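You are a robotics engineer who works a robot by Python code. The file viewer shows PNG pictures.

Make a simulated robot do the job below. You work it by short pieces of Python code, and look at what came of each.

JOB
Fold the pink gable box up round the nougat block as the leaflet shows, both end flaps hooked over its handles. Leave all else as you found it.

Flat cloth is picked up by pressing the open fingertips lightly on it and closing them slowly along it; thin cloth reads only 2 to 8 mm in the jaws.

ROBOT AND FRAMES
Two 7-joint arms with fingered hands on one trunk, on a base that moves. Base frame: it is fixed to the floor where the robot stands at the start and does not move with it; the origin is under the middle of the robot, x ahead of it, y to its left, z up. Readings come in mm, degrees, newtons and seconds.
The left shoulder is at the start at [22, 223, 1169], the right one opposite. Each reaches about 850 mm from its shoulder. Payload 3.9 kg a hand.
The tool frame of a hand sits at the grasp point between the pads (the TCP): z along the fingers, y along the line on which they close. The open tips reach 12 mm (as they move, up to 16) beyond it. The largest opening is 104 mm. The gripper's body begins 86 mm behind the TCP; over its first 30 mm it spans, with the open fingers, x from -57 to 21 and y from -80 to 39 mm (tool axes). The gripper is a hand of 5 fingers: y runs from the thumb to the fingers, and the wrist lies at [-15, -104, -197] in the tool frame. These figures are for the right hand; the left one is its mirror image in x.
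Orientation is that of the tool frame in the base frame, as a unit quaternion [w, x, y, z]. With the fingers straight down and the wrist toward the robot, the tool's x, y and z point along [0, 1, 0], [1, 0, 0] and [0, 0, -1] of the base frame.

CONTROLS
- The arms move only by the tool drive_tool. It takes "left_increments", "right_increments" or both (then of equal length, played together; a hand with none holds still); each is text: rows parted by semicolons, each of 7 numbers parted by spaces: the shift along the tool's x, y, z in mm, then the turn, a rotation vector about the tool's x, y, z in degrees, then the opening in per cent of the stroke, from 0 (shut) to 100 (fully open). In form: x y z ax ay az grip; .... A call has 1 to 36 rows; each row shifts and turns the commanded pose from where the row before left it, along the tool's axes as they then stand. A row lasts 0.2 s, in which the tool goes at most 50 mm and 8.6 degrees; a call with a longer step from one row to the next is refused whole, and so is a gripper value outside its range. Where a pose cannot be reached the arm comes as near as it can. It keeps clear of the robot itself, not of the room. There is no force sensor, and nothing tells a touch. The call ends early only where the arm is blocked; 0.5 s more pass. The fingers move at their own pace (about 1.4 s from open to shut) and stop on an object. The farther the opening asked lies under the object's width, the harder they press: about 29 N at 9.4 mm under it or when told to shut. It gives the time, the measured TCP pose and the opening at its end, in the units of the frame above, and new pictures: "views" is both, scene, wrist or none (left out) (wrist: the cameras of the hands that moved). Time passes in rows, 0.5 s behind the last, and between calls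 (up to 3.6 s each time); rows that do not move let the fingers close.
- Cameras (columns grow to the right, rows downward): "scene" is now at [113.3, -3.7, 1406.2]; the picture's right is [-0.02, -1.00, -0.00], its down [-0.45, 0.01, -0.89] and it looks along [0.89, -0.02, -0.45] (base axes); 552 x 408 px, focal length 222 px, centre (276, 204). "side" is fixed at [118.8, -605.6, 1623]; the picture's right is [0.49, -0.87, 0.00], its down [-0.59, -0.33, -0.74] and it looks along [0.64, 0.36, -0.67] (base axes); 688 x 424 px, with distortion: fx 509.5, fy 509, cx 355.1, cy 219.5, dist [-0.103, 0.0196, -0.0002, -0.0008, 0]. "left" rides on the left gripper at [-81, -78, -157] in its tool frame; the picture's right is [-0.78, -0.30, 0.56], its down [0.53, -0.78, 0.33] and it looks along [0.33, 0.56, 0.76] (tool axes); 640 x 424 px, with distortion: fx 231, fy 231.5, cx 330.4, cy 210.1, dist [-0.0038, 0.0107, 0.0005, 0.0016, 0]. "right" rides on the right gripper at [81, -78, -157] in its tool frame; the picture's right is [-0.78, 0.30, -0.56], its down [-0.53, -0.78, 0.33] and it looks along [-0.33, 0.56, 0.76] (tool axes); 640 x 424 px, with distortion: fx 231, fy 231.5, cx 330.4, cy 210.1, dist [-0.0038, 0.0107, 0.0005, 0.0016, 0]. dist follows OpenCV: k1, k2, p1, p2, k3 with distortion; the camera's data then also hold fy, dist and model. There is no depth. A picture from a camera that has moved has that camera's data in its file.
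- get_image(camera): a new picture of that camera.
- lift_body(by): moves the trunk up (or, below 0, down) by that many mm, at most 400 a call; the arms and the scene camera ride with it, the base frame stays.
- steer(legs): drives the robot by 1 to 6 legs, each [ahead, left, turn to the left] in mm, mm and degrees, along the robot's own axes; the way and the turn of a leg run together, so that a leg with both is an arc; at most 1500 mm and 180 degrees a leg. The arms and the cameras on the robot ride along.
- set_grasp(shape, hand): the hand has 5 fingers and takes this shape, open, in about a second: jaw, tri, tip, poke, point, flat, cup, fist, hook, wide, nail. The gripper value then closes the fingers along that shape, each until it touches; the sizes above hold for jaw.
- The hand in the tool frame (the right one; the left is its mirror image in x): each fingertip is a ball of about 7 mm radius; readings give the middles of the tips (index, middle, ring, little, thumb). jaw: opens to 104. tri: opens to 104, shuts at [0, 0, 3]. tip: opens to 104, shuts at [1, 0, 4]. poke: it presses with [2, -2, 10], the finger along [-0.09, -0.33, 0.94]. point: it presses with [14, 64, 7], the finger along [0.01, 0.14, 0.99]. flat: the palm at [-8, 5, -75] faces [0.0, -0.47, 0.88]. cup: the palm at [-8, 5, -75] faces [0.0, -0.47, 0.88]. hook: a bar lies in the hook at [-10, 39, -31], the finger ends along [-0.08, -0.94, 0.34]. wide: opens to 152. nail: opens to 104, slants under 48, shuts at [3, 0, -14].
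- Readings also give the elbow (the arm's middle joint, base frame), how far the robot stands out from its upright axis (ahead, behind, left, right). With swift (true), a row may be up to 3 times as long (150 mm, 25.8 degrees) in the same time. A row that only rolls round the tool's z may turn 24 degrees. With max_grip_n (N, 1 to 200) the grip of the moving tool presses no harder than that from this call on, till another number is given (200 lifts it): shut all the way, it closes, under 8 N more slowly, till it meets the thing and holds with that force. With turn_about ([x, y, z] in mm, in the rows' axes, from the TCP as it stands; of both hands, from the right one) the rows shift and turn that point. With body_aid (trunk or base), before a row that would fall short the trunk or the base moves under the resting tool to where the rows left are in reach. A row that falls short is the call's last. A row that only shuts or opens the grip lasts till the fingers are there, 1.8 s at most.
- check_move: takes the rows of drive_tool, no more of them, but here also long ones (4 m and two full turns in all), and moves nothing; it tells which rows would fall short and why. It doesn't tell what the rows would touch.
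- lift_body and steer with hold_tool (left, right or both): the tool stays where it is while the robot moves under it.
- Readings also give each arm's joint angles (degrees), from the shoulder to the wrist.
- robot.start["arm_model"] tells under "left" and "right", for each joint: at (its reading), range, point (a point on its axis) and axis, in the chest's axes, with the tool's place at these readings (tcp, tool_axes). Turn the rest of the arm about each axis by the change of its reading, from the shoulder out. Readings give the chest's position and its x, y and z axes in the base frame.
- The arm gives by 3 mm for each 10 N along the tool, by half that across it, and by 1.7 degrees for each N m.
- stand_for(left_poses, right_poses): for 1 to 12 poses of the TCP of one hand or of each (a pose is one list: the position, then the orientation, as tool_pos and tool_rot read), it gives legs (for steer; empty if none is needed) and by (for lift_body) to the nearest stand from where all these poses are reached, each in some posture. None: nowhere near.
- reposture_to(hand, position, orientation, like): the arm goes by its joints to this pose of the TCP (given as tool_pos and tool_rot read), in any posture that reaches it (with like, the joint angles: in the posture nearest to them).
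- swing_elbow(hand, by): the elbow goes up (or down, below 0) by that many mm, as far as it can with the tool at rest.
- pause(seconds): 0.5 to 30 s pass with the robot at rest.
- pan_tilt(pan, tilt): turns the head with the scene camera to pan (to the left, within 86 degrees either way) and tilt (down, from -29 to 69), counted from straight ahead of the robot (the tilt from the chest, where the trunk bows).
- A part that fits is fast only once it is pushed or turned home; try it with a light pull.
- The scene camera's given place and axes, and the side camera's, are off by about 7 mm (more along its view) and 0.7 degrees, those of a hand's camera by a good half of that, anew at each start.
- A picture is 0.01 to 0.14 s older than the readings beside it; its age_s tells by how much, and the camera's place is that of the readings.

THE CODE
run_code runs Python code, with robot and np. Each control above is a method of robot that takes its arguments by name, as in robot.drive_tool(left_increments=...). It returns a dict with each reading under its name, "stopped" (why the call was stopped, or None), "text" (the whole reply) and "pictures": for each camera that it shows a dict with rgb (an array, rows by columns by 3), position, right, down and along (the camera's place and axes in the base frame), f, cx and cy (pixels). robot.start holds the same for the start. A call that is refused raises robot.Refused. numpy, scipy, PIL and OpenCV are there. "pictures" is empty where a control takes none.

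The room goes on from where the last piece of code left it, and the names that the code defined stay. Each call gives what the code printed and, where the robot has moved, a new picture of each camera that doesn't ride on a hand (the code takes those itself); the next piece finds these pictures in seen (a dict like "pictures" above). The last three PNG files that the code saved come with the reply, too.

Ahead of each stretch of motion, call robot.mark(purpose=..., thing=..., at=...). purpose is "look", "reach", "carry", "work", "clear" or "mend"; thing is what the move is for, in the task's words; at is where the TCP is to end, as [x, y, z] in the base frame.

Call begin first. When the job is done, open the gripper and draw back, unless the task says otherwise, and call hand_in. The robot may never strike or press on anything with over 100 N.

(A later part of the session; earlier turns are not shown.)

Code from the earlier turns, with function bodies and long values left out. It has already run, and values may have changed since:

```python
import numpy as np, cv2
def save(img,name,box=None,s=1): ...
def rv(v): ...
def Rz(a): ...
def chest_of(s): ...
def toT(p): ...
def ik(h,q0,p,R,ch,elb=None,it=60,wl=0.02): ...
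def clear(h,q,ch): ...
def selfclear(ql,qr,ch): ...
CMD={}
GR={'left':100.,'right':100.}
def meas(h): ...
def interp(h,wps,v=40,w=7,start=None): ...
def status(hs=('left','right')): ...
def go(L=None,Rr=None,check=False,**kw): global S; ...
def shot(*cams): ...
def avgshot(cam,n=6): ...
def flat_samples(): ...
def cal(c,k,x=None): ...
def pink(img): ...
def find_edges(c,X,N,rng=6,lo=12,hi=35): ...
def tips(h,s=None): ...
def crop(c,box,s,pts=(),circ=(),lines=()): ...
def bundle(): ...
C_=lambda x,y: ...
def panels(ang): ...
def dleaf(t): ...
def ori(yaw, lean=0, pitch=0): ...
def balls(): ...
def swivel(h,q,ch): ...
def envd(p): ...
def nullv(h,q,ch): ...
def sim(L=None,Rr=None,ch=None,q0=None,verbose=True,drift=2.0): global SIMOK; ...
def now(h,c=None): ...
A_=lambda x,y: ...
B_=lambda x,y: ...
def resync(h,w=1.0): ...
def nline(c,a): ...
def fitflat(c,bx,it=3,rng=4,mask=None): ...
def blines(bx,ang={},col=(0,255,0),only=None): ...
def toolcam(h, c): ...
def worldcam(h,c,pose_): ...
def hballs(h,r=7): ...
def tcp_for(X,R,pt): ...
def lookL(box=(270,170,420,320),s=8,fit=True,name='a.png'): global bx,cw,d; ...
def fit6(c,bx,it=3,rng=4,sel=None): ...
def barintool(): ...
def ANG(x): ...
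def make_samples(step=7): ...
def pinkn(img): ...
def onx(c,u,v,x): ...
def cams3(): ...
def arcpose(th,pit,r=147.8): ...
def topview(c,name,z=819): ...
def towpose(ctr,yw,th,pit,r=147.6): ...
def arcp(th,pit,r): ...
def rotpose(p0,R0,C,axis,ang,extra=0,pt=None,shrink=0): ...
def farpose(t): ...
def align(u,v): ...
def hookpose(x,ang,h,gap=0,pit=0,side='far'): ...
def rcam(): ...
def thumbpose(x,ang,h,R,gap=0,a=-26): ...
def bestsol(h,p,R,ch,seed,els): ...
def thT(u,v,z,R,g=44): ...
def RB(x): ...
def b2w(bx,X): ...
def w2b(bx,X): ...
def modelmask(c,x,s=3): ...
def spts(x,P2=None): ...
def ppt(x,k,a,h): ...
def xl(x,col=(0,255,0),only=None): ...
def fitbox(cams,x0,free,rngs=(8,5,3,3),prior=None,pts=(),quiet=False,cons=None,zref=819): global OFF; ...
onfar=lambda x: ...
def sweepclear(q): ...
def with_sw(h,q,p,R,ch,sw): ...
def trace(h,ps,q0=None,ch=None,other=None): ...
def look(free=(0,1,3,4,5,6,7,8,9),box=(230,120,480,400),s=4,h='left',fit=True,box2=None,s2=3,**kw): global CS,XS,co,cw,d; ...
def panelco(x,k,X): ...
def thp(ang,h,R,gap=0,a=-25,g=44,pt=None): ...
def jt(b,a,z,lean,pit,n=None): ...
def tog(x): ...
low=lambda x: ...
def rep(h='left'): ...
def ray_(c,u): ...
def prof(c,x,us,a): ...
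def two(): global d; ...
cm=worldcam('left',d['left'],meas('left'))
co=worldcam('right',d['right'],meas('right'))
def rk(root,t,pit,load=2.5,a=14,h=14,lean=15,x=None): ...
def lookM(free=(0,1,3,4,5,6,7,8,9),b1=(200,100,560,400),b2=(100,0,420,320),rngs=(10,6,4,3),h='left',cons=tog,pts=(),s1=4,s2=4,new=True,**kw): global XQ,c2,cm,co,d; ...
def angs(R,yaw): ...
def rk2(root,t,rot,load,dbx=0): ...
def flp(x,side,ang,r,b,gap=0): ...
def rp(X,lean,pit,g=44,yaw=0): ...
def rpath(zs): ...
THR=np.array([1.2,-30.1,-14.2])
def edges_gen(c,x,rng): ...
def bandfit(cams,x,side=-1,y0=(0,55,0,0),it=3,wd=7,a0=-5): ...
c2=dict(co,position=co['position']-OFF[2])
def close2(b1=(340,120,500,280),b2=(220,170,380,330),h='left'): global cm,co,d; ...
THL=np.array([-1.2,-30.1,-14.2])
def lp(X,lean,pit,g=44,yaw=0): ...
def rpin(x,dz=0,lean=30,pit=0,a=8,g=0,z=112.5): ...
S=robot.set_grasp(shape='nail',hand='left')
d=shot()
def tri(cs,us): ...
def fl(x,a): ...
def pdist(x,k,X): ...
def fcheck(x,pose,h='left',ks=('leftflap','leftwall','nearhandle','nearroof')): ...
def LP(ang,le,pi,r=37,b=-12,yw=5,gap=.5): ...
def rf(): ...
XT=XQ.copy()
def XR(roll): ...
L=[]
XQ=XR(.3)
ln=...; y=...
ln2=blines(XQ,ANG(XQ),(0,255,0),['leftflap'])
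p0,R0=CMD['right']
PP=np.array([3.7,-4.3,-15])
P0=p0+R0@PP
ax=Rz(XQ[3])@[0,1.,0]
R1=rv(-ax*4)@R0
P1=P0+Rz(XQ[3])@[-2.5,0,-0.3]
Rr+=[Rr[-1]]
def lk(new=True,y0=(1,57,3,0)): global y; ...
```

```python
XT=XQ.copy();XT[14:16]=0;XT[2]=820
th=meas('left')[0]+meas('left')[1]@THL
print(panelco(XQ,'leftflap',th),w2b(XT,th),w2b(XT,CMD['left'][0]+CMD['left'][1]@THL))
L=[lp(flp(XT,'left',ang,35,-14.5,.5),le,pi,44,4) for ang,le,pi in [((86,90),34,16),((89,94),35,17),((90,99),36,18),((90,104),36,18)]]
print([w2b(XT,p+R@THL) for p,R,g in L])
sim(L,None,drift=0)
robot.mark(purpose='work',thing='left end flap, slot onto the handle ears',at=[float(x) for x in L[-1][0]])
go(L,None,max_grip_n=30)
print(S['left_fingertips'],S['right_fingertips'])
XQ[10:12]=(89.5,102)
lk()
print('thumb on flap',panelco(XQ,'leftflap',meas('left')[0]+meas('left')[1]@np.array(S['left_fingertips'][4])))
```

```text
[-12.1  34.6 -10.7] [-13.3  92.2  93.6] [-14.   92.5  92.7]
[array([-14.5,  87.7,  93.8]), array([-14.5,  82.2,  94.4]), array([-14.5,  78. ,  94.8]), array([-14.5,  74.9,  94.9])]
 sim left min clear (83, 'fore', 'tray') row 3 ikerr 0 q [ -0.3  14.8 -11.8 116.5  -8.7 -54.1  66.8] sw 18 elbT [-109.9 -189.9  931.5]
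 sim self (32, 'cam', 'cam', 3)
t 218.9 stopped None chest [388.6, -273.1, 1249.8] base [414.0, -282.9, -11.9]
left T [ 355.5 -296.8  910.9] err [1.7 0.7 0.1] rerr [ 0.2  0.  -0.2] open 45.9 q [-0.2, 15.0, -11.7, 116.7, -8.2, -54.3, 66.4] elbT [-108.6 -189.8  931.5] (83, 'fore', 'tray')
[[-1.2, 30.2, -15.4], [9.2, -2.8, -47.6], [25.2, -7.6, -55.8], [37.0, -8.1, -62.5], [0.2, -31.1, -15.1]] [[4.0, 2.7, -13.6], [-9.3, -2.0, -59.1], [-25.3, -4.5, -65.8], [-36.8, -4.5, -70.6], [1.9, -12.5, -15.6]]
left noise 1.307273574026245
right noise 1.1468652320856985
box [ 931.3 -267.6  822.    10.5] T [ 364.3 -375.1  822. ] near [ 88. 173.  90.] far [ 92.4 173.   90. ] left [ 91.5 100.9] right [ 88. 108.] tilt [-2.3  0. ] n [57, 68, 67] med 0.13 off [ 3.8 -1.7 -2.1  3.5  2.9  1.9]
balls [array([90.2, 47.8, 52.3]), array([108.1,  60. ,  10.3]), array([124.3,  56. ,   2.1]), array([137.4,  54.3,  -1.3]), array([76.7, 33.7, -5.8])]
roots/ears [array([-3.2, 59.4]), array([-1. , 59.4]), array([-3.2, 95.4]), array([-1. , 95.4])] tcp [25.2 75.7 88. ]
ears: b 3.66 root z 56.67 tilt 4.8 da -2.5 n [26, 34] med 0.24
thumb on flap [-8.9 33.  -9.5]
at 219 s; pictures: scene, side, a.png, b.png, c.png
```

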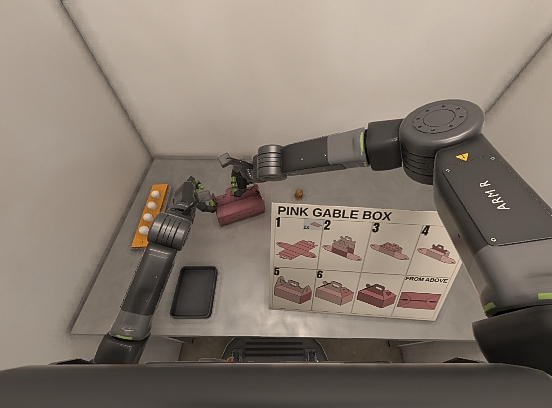

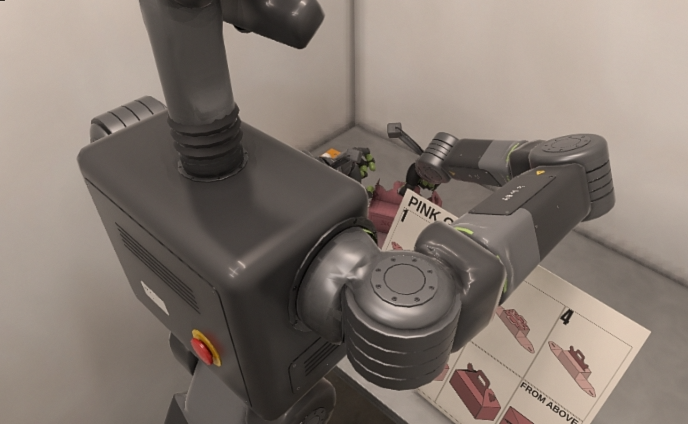

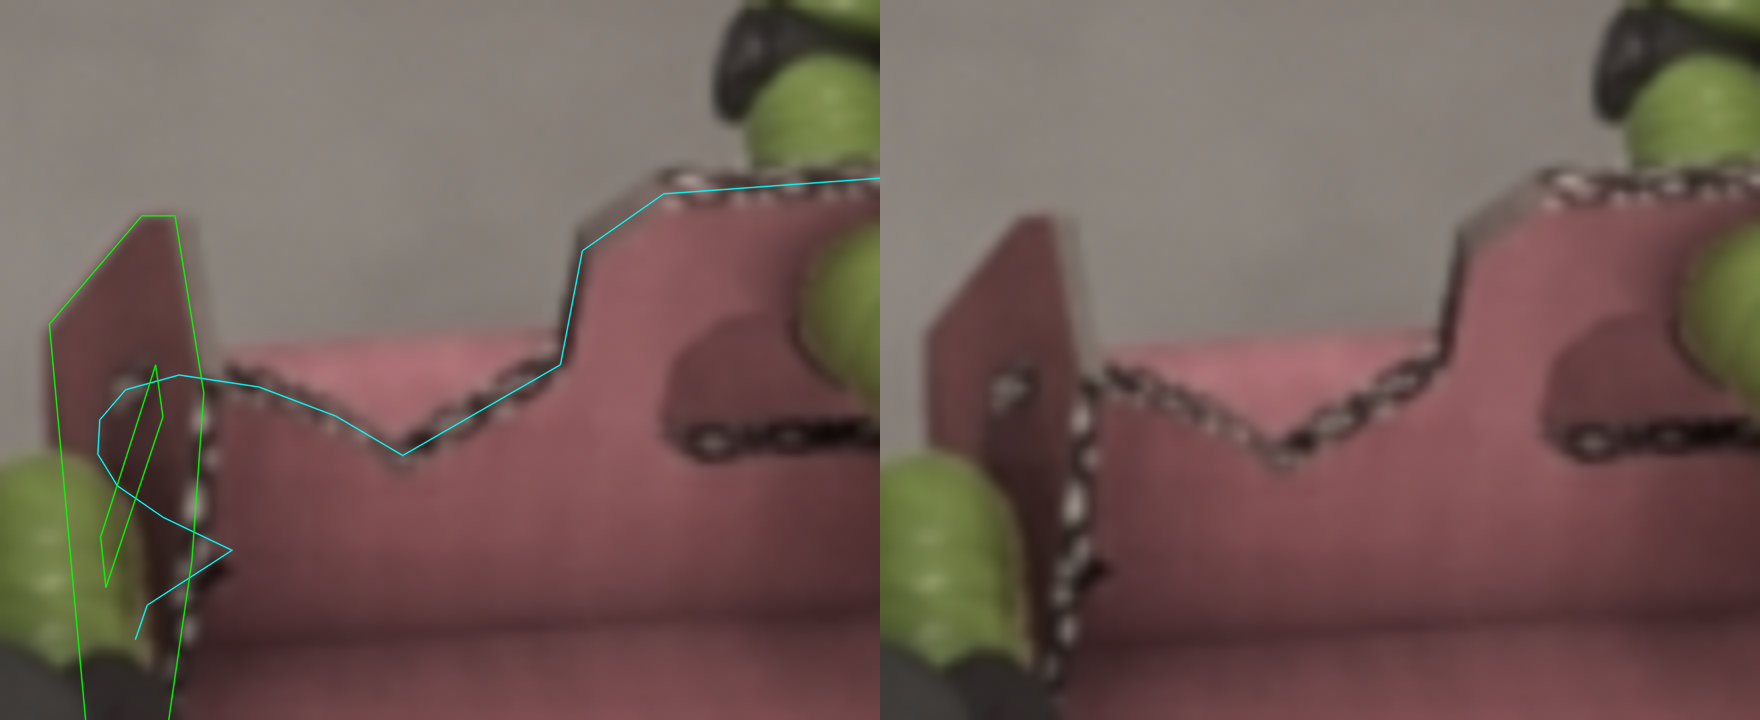

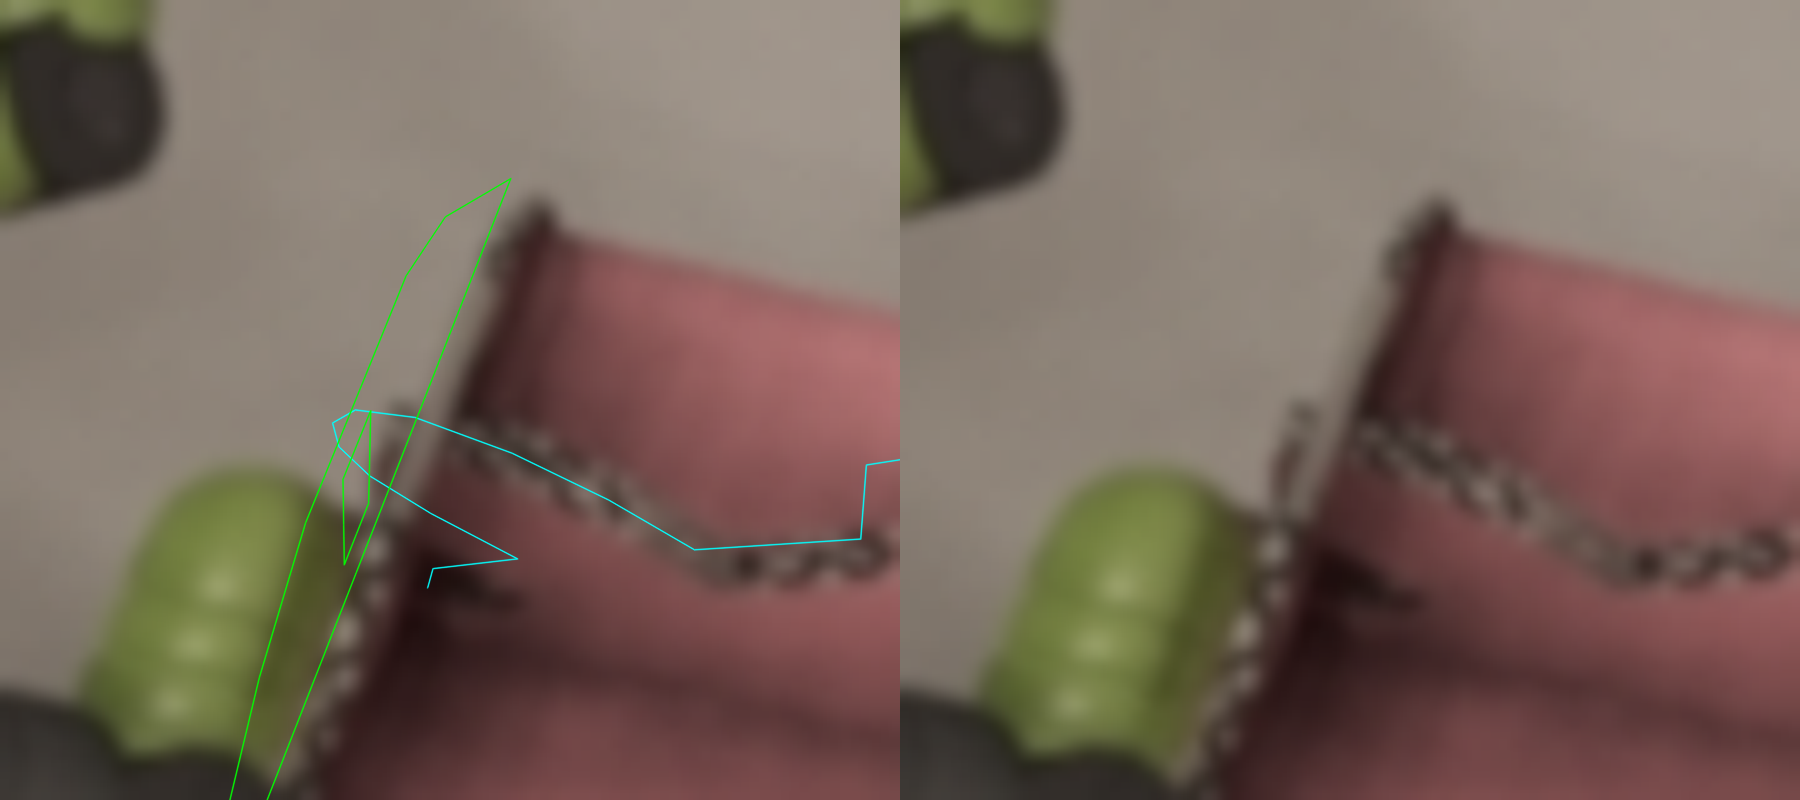

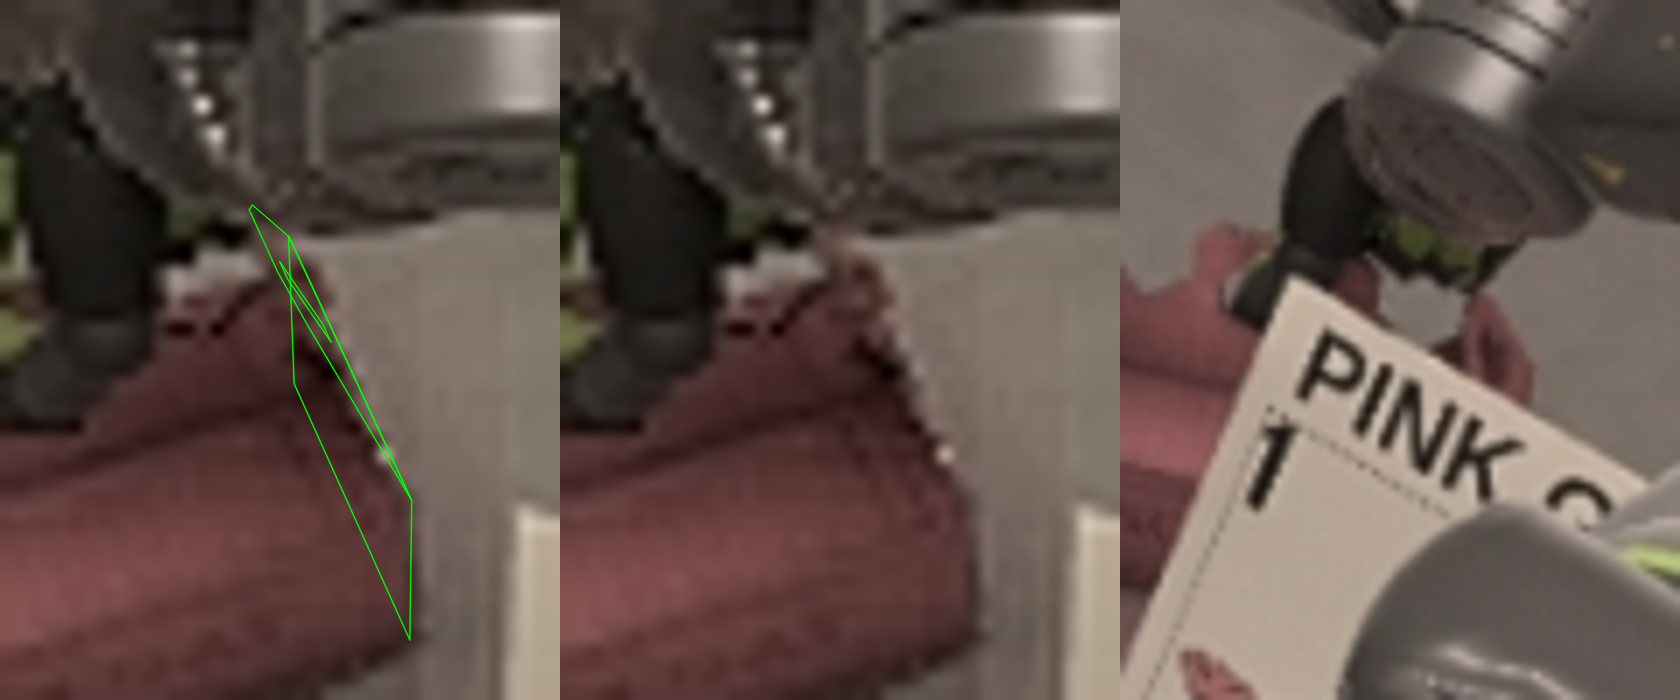

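```python
L=[lp(flp(XT,'left',ang,35,-16,gap),le,pi,44,4) for ang,le,pi,gap in [((90,110),38,19,.7),((90,117),40,20,.7),((90,124),42,22,.7),((90,131),43,23,.7),((90,137),44,24,.7)]]
for (p,R,g),a in zip(L,(110,117,124,131,137)):
    xx=XT.copy();xx[10:12]=(90,a);print(w2b(XT,p+R@THL),fcheck(xx,(p,R)))
sim(L,None,drift=0)
robot.mark(purpose='work',thing='left end flap, hooked down over the handle ears',at=[float(x) for x in L[-1][0]])
go(L,None)
print(S['left_fingertips'],S['right_fingertips'])
XQ=XT.copy();XQ[10:12]=(90,134)
lookM(free=(0,1,2,3,4,7,10,11,14,15),b1=(260,150,560,370),b2=(160,170,440,380),h='left',s1=4,s2=4,rngs=(8,6,4,3),cons=lambda x:np.array([(x[4]+x[7]-179)/1.0]))
print('thumb on flap',panelco(XQ,'leftflap',meas('left')[0]+meas('left')[1]@np.array(S['left_fingertips'][4])))
rf()
```

```text
[-16.   71.3  94.8] {'mid': 23, 'ring': 34, 'lit': 48, 'idx': 27, 'thIP': 2}
[-16.   67.   94.1] {'mid': 20, 'ring': 30, 'lit': 43, 'idx': 28, 'thIP': 2}
[-16.   62.7  92.8] {'mid': 16, 'ring': 26, 'lit': 39, 'idx': 29, 'thIP': 2}
[-16.   58.7  91. ] {'mid': 13, 'ring': 22, 'lit': 35, 'idx': 30, 'thIP': 2}
[-16.   55.4  89.1] {'mid': 10, 'ring': 19, 'lit': 32, 'idx': 30, 'thIP': 3}
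 sim left min clear (69, 'fore', 'tray') row 4 ikerr 0 q [ -4.4   6.8 -10.1 113.5 -18.9 -41.8  73.1] sw 8 elbT [-132.8 -234.4  923.4]
 sim self (35, 'cam', 'cam', 0)
t 220.4 stopped None chest [388.6, -273.2, 1249.4] base [414.0, -282.9, -11.9]
left T [ 359.6 -314.4  909.8] err [0.4 0.2 2. ] rerr [ 0.1  0.2 -0.1] open 46.6 q [-3.3, 12.0, -13.8, 114.1, -20.3, -44.1, 80.1] elbT [-128.2 -208.5  926.5] (71, 'fore', 'tray')
[[-1.2, 30.2, -15.4], [9.2, -2.8, -47.6], [25.2, -7.6, -55.8], [37.0, -8.1, -62.5], [-2.3, -30.7, -13.8]] [[3.5, 2.8, -14.0], [-9.3, -2.0, -59.1], [-25.3, -4.5, -65.8], [-36.8, -4.5, -70.6], [1.9, -12.5, -15.6]]
left noise 1.4123995117430164
right noise 3.313839679384215
box [ 934.6 -272.3  818.9   12. ] T [ 368.4 -378.9  818.9] near [ 84.7 173.   90. ] far [ 91.6 173.   90. ] left [ 88.1 136.9] right [ 88. 108.] tilt [ 0.1 -0.5] n [32, 55, 64] med 0.15 off [ 2.1  0.6 -0.4  3.4  2.5 -3.5]
balls [array([79.7, 52.2, 45.1]), array([96.8, 56.7,  1.2]), array([112. ,  49.7,  -7. ]), array([124.5,  45.9, -10.6]), array([59.1, 33.9, -9.2])]
roots/ears [array([-6.3, 59.2]), array([-0.3, 59.4]), array([-6.3, 95.2]), array([-0.3, 95.4])] tcp [18.  61.8 91.5]
thumb on flap [-15.6  36.5 -12.7]
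at 220 s; pictures: scene, side, a.png, b.png, c.png
```

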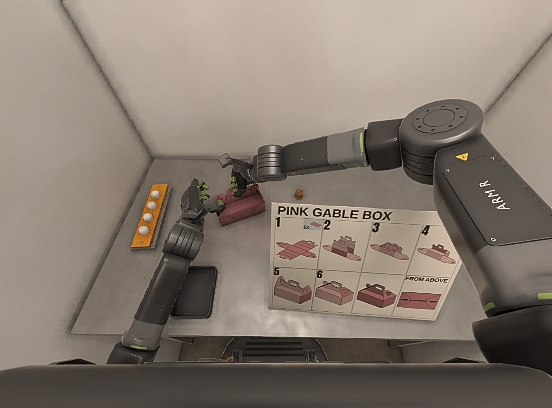

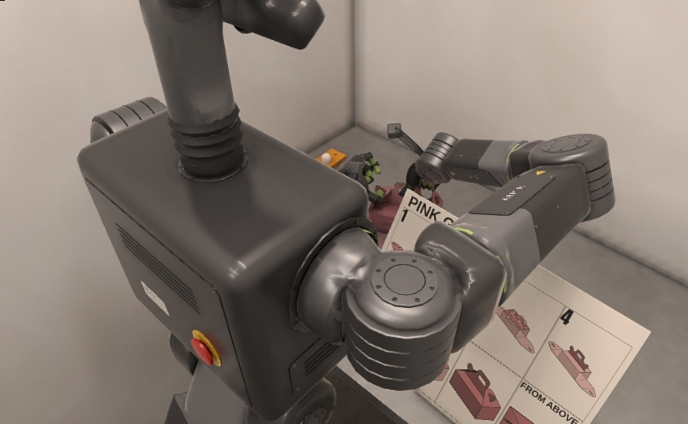

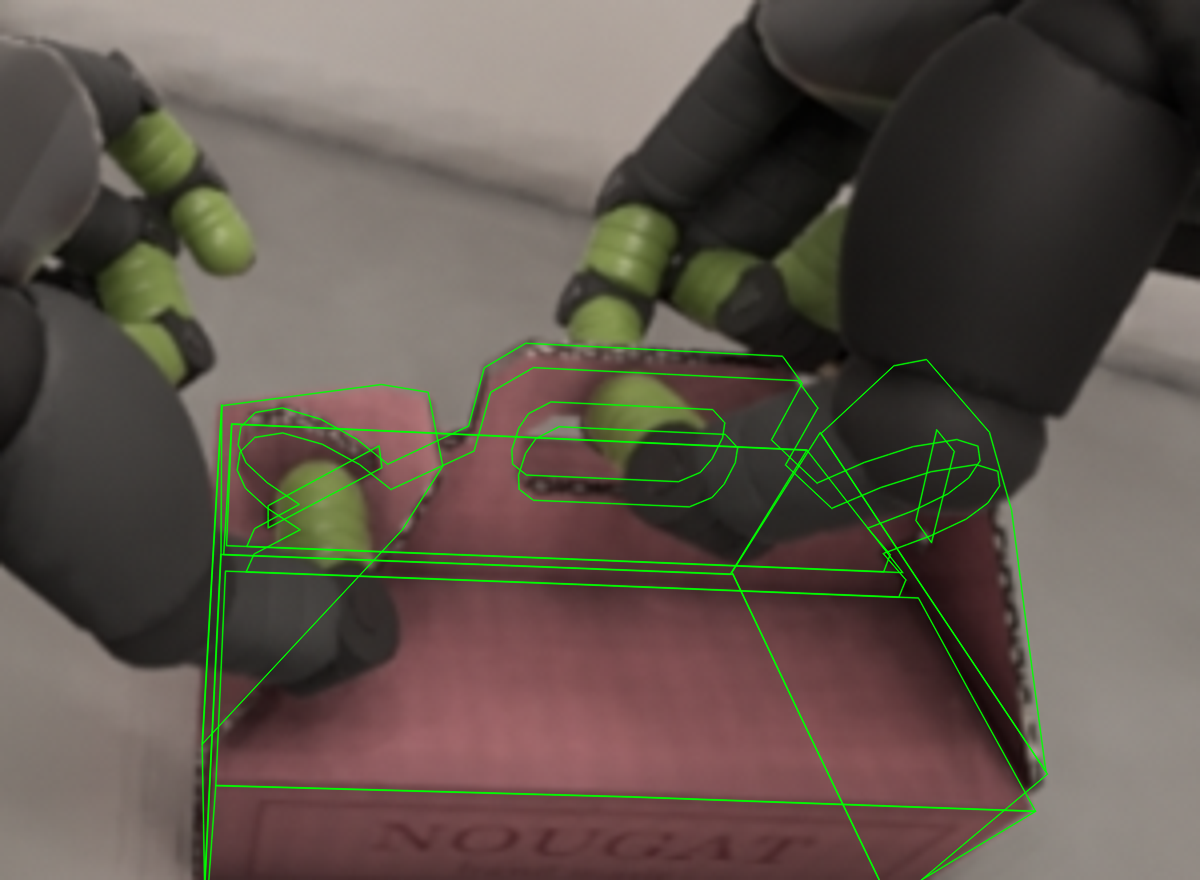

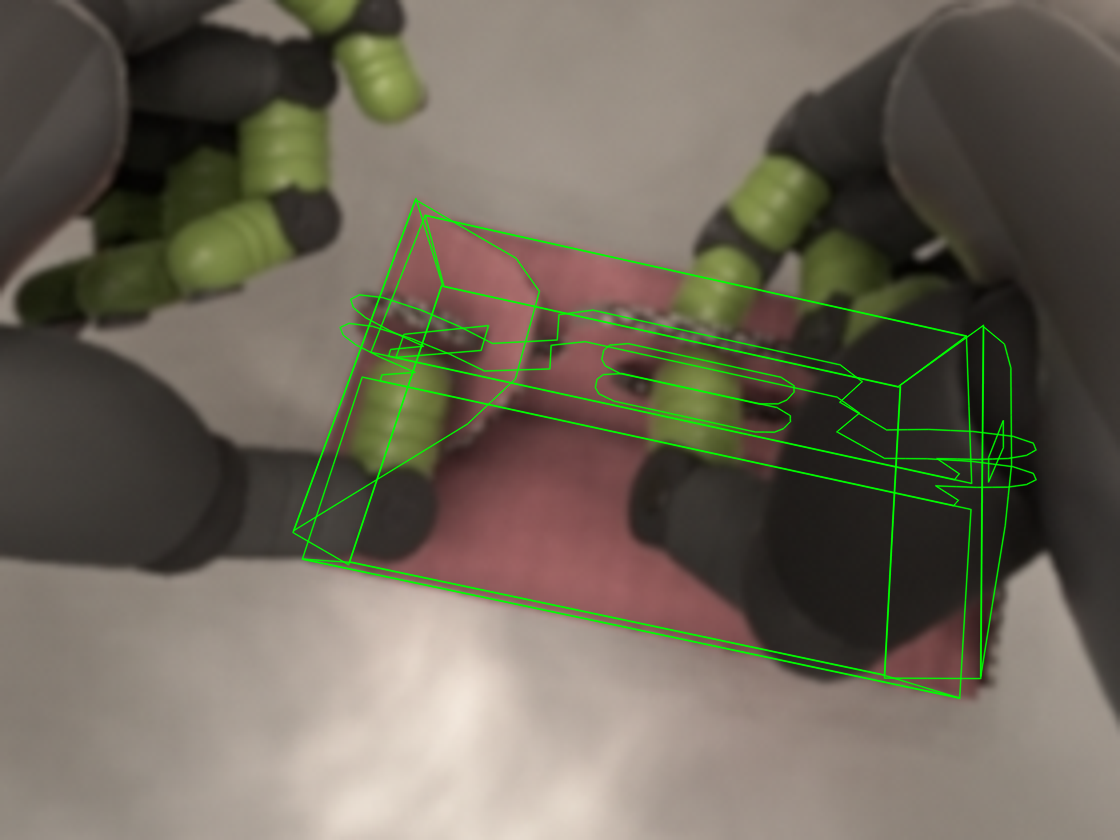

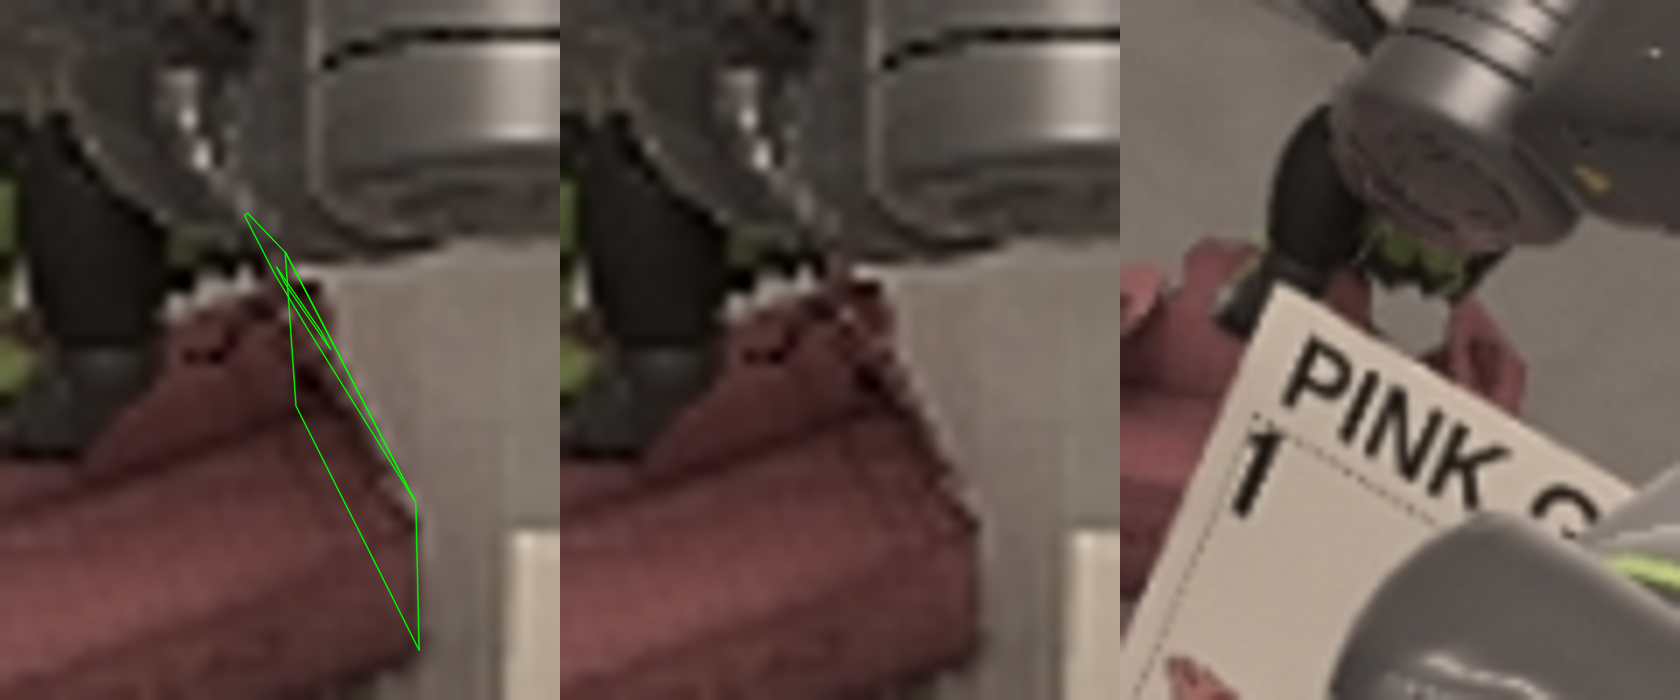

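```python
XL=XQ.copy()
XQ[4]=87;XQ[7]=92
lookM(free=(0,1,2,3,4,7,10,11,12,13,14,15),b1=(150,170,440,380),b2=(260,150,560,400),h='right',s1=4,s2=4,rngs=(6,4,3),new=False,cons=lambda x:np.array([(x[4]+x[7]-179)/1.0,x[14]/.5,x[15]/.5])) if False else None
cR=worldcam('right',d['right'],meas('right'))
XT=XL.copy();XT[:3]-=OFF[2]*[1,1,0];XT[2]=819.5;XT[14:16]=0;XT[4]=87;XT[7]=92;XT[12:14]=(88,108)
print(XT[:4],w2b(XT,meas('right')[0]+meas('right')[1]@PP),w2b(XT,CMD['right'][0]+CMD['right'][1]@PP))
chn=chest_of(S)
for le in (25,32,38):
  for pit in (-8,-14,-20):
    o=[]
    q_=np.array(S['right_joint angles'])
    for a,gap in ((108,6),(125,.5),(140,.5)):
        p_=rp(flp(XT,'right',(89,a),35,-15.5,gap),le,pit,44,-4)
        q_,e=ik('right',q_,p_[0],p_[1],chn);xx=XT.copy();xx[12:14]=(89,a)
        o.append((clear('right',q_,chn)[0],selfclear(np.array(S['left_joint angles']),q_,chn)[0],min(fcheck(xx,p_,'right',('rightflap','rightwall','nearhandle','nearroof')).items(),key=lambda t:t[1])[1],round(float(e),1)))
    print(le,pit,o,np.round(q_),round(swivel('right',q_,chn)))
```

```text
[ 931.2 -274.8  819.5   12. ] [  2.7   7.6 113.3] [  2.4   8.4 112.8]
25 -8 [(61, 120, 12, 0.0), (59, 105, 8, 0.0), (56, 97, 8, 0.0)] [  87.   10. -121.   68.  -78.   22. -139.] 116
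25 -14 [(56, 129, 7, 0.0), (54, 115, 5, 0.0), (51, 108, 7, 0.0)] [  83.    8. -114.   61.  -71.   33. -151.] 109
25 -20 [(51, 139, 2, 0.0), (49, 125, 4, 0.0), (46, 118, 3, 0.0)] [  81.    5. -109.   52.  -66.   43. -160.] 105
32 -8 [(40, 138, 12, 0.0), (40, 123, 9, 0.0), (38, 115, 9, 0.0)] [  81.   13. -113.   66.  -71.   23. -150.] 107
32 -14 [(36, 146, 7, 0.0), (35, 132, 6, 0.0), (33, 124, 7, 0.0)] [  79.   11. -107.   59.  -66.   34. -160.] 101
32 -20 [(30, 155, 2, 0.0), (29, 141, 5, 0.0), (27, 134, 2, 0.0)] [  77.    7. -103.   50.  -62.   44. -167.] 98
38 -8 [(18, 153, 12, 0.0), (18, 138, 9, 0.0), (16, 130, 9, 0.0)] [  75.   15. -104.   64.  -67.   26. -160.] 98
38 -14 [(15, 161, 7, 0.0), (14, 147, 7, 0.0), (11, 139, 6, 0.0)] [  74.   12. -100.   56.  -62.   36. -168.] 94
38 -20 [(-12, 168, 3, 6.0), (-14, 153, 4, 0.0), (-17, 145, 2, 0.0)] [  68.    8.  -84.   47.  -73.   51. -170.] 78
at 220 s; pictures: none, as the robot has not moved
```

```python
p0,R0=CMD['right']
def RP(X,le=25,pit=-8,yw=-4): return rp(b2w(XT,X),le,pit,44,yw)
print(w2b(XT,p0+R0@THR))
Rr=[(p0+[0,0,1.5],R0,44),(p0+[0,0,10],R0,44)]
GR0=GR['right'];GR['right']=44
w=[RP([-25,-12,132],25,-5,-6),RP([-23,-48,133],25,-8,-5),RP([-20,-76,121]),RP([-17,-80,104])]
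Rr+=[p for p in w]
for a,gap in ((108,4),(113,.5),(120,.5),(127,.5),(133,.5)): Rr.append(rp(flp(XT,'right',(89.5,a),35,-15.5,gap),25,-8,44,-4))
for i,(p,R,g) in enumerate(Rr):
    xx=XT.copy();xx[12:14]=(89,([108]*7+[113,120,127,133])[i]);print(w2b(XT,p+R@THR),fcheck(xx,(p,R),'right',('rightflap','rightwall','nearhandle','nearroof')))
sim(None,Rr,drift=0);go(None,Rr,check=True)
```

```text
[-23.5  10.2 112.4]
[-23.5  10.2 113.9] {'mid': 5, 'ring': 1, 'lit': 9, 'idx': 33, 'thIP': 32}
[-23.5  10.2 122.4] {'mid': 9, 'ring': 6, 'lit': 14, 'idx': 33, 'thIP': 33}
[-25. -12. 132.] {'mid': 17, 'ring': 20, 'lit': 20, 'idx': 32, 'thIP': 37}
[-23. -48. 133.] {'mid': 19, 'ring': 27, 'lit': 40, 'idx': 23, 'thIP': 35}
[-20. -76. 121.] {'mid': 28, 'ring': 43, 'lit': 56, 'idx': 20, 'thIP': 27}
[-17. -80. 104.] {'mid': 26, 'ring': 40, 'lit': 54, 'idx': 15, 'thIP': 17}
[-15.5 -76.2  95.9] {'mid': 20, 'ring': 35, 'lit': 49, 'idx': 10, 'thIP': 10}
[-15.5 -69.8  94.5] {'mid': 16, 'ring': 30, 'lit': 43, 'idx': 9, 'thIP': 8}
[-15.5 -65.5  93.5] {'mid': 16, 'ring': 26, 'lit': 39, 'idx': 8, 'thIP': 8}
[-15.5 -61.3  92. ] {'mid': 15, 'ring': 23, 'lit': 35, 'idx': 8, 'thIP': 9}
[-15.5 -58.   90.3] {'mid': 14, 'ring': 21, 'lit': 32, 'idx': 8, 'thIP': 9}
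 sim right min clear (30, 'wrist', 'leaf') row 0 ikerr 0 q [  86.3   10.7 -118.5   67.9  -80.3   23.9 -138.5] sw 113 elbT [ 197.4 -758.4 1218.6]
 sim self (44, 'cam', 'cam', 0)
every row is in reach
right fingertips at the last pose, as now bent (base frame): [[960.0, -326.0, 907.0], [965.0, -356.0, 942.0], [967.0, -374.0, 942.0], [968.0, -386.0, 941.0], [946.0, -331.0, 909.0]]
at 220 s; pictures: scene, side
```

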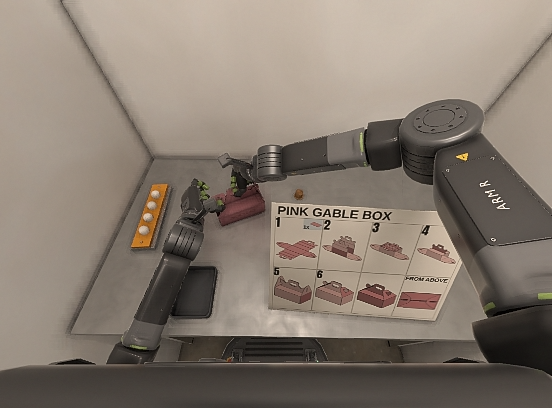

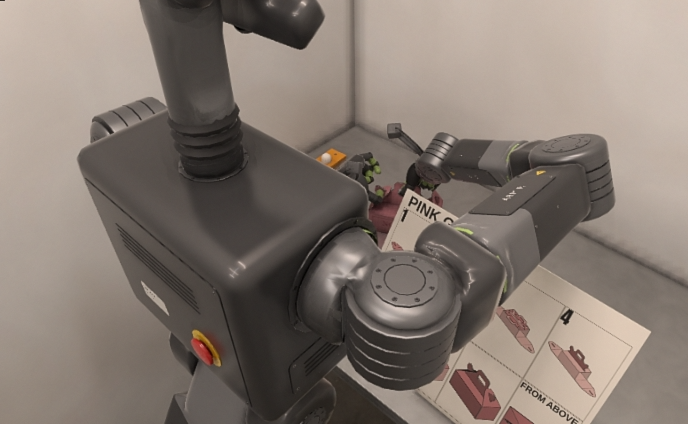

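```python
robot.mark(purpose='reach',thing='right end flap, thumb on its outside',at=[float(x) for x in Rr[6][0]])
R_all=Rr
go(None,R_all[:6]+[RP([-16,-79,98])],max_grip_n=30)
print(S['right_fingertips'],S['left_fingertips'])
XQ=XT.copy();XQ[10:12]=(89,136);XQ[12:14]=(88,108)
cw=lambda x:np.array([(x[4]+x[7]-179)/1.0,x[14]/1,x[15]/1])
lookM(free=(0,1,2,3,4,7,10,11,12,13,14,15),b1=(120,150,420,380),b2=(260,150,580,400),h='right',s1=4,s2=4,rngs=(8,6,4,3),cons=cw)
print('R thumb on flap',panelco(XQ,'rightflap',meas('right')[0]+meas('right')[1]@np.array(S['right_fingertips'][4])))
print('L thumb on flap',panelco(XQ,'leftflap',meas('left')[0]+meas('left')[1]@np.array(S['left_fingertips'][4])-OFF[2]))
```

```text
t 222.4 stopped None chest [389.5, -273.2, 1247.7] base [414.0, -282.9, -11.9]
right T [ 406.4 -445.8  900.5] err [-0.8 -0.5  0. ] rerr [ 0.   0.4 -0.3] open 46.2 q [84.7, 14.4, -112.8, 68.7, -82.9, 28.2, -140.8] elbT [ 194.  -782.7 1206.7] (55, 'fore', 'leaf')
[[1.1, 29.6, -14.1], [-9.1, -4.8, -46.9], [-25.1, -7.4, -56.1], [-37.3, -8.0, -62.1], [0.6, -31.2, -14.9]] [[-1.2, 30.2, -15.4], [9.2, -2.8, -47.6], [25.2, -7.6, -55.8], [37.0, -8.1, -62.5], [-1.0, -31.0, -15.5]]
right noise 1.1904713815098897
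left noise 1.2622435950210047
box [ 935.7 -272.6  819.6   12.4] T [ 369.6 -379.1  819.6] near [ 88.1 173.   90. ] far [ 91.5 173.   90. ] left [ 86.3 134.8] right [ 90.9 116.4] tilt [-0.9  0.3] n [114, 77, 54] med 0.12 off [ 0.5  1.2  0.1 -1.1 -0.5 -1.7]
balls [array([-81.2,  30.6,  41.3]), array([-103.6,   60.8,   10.5]), array([-121.9,   62.7,    7.7]), array([-135.5,   63.1,    6.8]), array([-80.6,  40. , -18.8])]
roots/ears [array([-3.1, 59.4]), array([-0.2, 59.4]), array([-3.1, 95.4]), array([-0.2, 95.4])] tcp [  7.1 -75.5  81.2]
R thumb on flap [-21.9  33.5  23.7]
L thumb on flap [-14.7  35.3 -11.7]
at 222 s; pictures: scene, side, a.png, b.png
```

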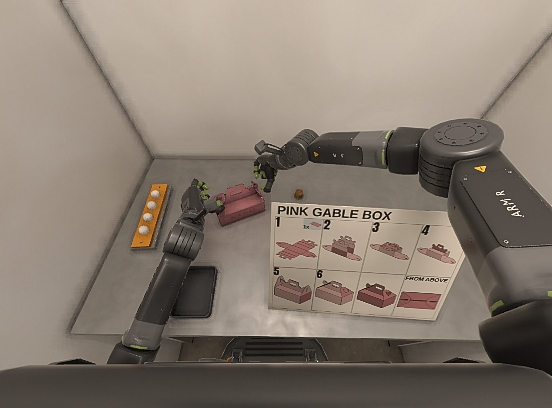

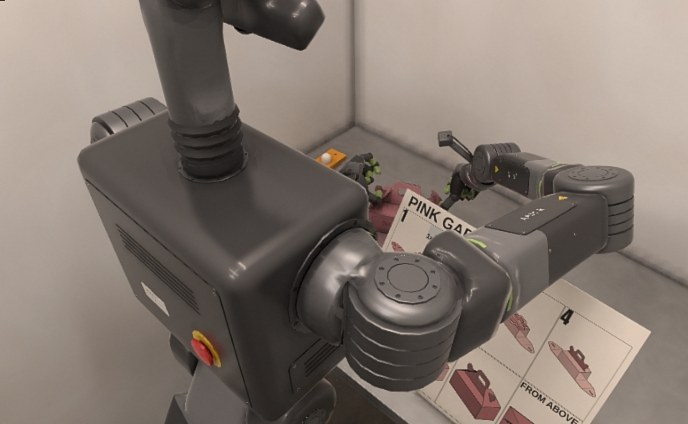

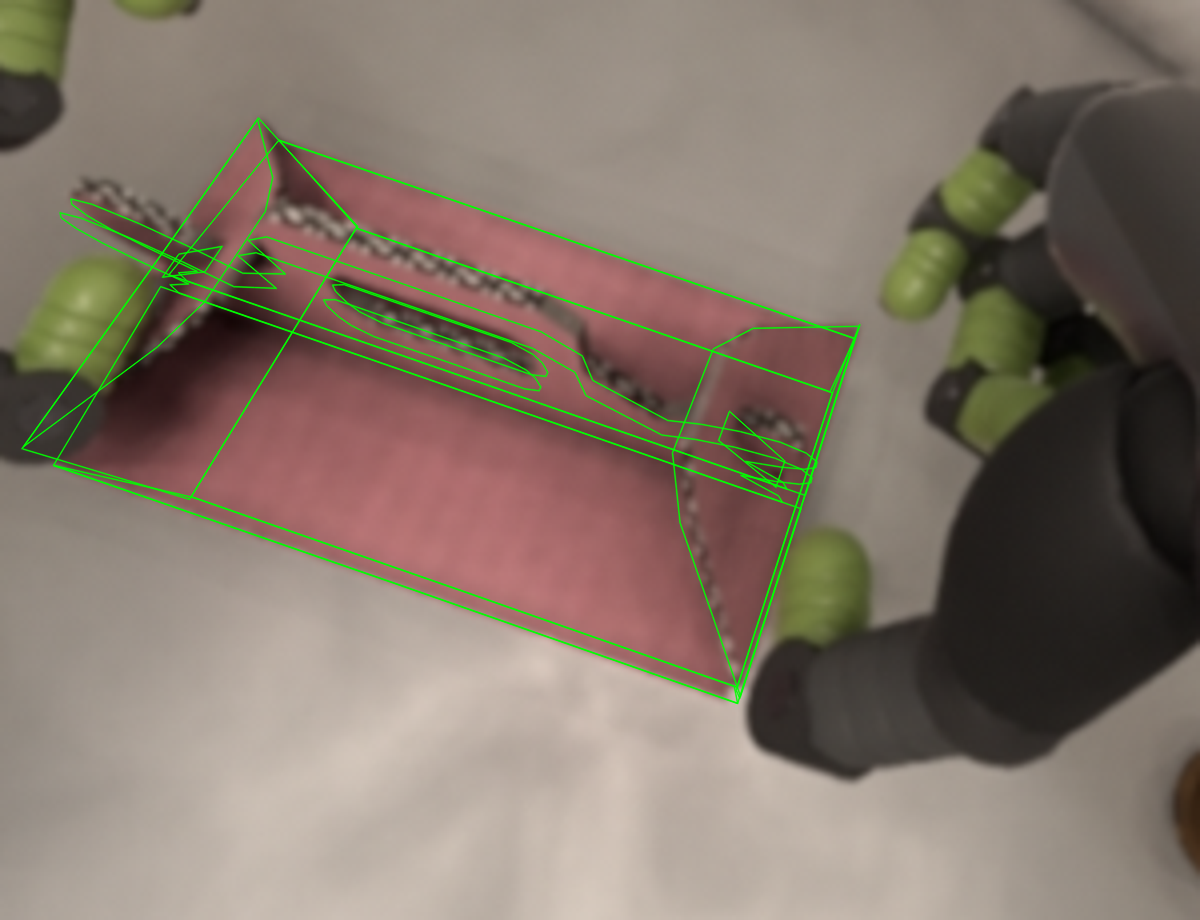

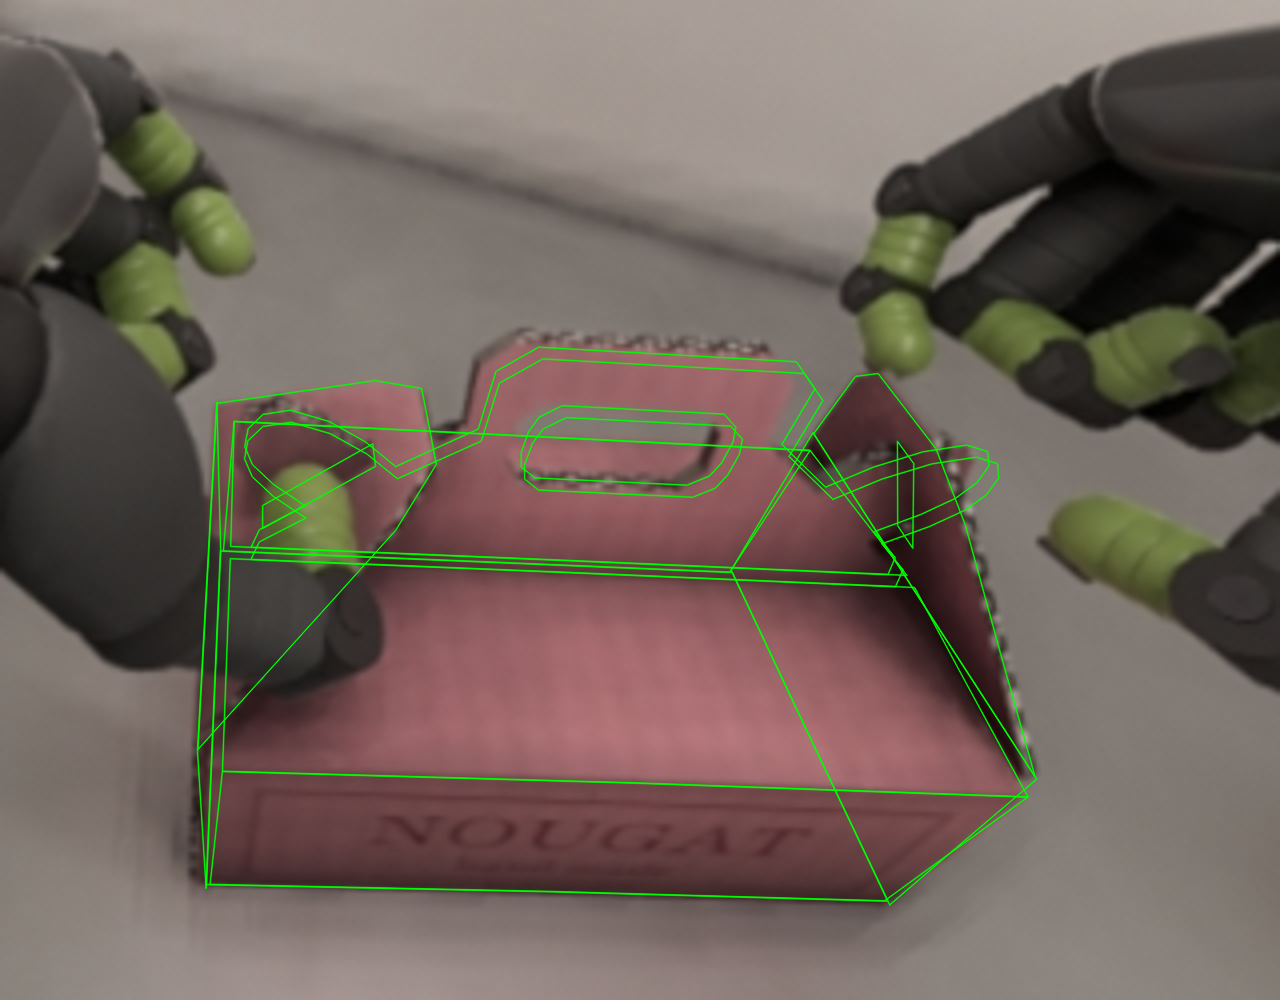

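```python
XT=XQ.copy();XT[14:16]=0;XT[2]=819.5
resync('right',.6)
Rr=[rp(flp(XT,'right',(90,a),35,-15.5,gap),25,-8,44,-4) for a,gap in ((113,4),(116,.5),(122,.5),(128,.5),(134,.5),(138,.5),(140,.5))]
pL,RL=CMD['left']
nL=(flp(XT,'left',(90,141),35,-15.5,0)-flp(XT,'left',(90,137),35,-15.5,0));print(nL)
L=[(pL,RL,44)]*4+[(pL+nL*t,RL,44) for t in (.4,.8,1)]
sim(L,Rr,drift=0)
robot.mark(purpose='work',thing='both end flaps, pressed down over the handle ears',at=[float(x) for x in Rr[-1][0]])
go(L,Rr)
print(S['right_fingertips'],S['left_fingertips'])
XQ[10:12]=(89,139);XQ[12:14]=(89,138)
lookM(free=(0,1,2,3,4,7,10,11,12,13,14,15),b1=(120,150,420,380),b2=(260,150,580,400),h='right',s1=4,s2=4,rngs=(6,4,3),cons=cw)
print('R thumb on flap',panelco(XQ,'rightflap',meas('right')[0]+meas('right')[1]@np.array(S['right_fingertips'][4])))
print('L thumb on flap',panelco(XQ,'leftflap',meas('left')[0]+meas('left')[1]@np.array(S['left_fingertips'][4])-OFF[2]))
save(np.concatenate([crop(cm,(150,170,420,350),4),crop(co,(280,190,550,370),4)],0),'c.png')
```

```text
[ 0.4 -2.  -1.5]
 sim left min clear (68, 'fore', 'tray') row 4 ikerr 0 q [ -3.3  11.2 -14.  113.6 -21.4 -43.7  80.3] sw 13 elbT [-125.9 -210.3  924.7]
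 sim right min clear (47, 'fore', 'leaf') row 5 ikerr 0 q [  83.4   10.6 -113.3   66.2  -83.9   27.2 -139.5] sw 108 elbT [ 196.6 -757.1 1202. ]
 sim self (96, 'cam', 'cam', 6)
t 224.3 stopped None chest [388.6, -273.8, 1249.4] base [414.0, -282.9, -11.9]
left T [ 360.8 -316.3  907. ] err [0.7 0.  0.7] rerr [ 0.2  0.1 -0. ] open 46.0 q [-2.8, 12.8, -15.0, 113.6, -21.5, -44.4, 82.2] elbT [-123.4 -203.1  930.1] (70, 'fore', 'tray')
right T [ 402.  -420.2  891.5] err [ 0.1 -1.8  1.1] rerr [-0.2 -0.2  0.2] open 45.9 q [83.5, 10.7, -113.4, 66.5, -84.6, 27.2, -138.9] elbT [ 196.7 -761.2 1205.5] (48, 'fore', 'leaf')
[[1.1, 29.6, -14.1], [-9.1, -4.8, -46.9], [-24.6, -7.1, -55.0], [-37.4, -8.4, -62.1], [-0.6, -32.0, -14.8]] [[-1.2, 30.2, -15.4], [9.2, -2.8, -47.6], [25.2, -7.6, -55.8], [37.0, -8.1, -62.5], [-1.0, -31.0, -15.5]]
right noise 2.4174063798806658
left noise 3.406616012962179
box [ 936.9 -271.7  819.    12.5] T [ 370.6 -377.9  819. ] near [ 87.5 173.   90. ] far [ 91.5 173.   90. ] left [ 87.3 138.4] right [ 89.7 142.8] tilt [-0.7  0.2] n [88, 66, 50] med 0.1 off [-0.4  0.1  0.1 -2.8 -0.9 -1.2]
balls [array([-56.5,  22.3,  46.6]), array([-79.3,  52.2,  15.7]), array([-96.7,  53.3,  13.4]), array([-111.3,   54.5,   12.1]), array([-57.8,  30.5, -14.5])]
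roots/ears [array([-3.7, 59.4]), array([-0.2, 59.4]), array([-3.7, 95.4]), array([-0.2, 95.4])] tcp [ 11.8 -51.3  72.5]
R thumb on flap [-18.1  32.7  14. ]
L thumb on flap [-14.   34.7 -12.2]
at 224 s; pictures: scene, side, a.png, b.png, c.png
```

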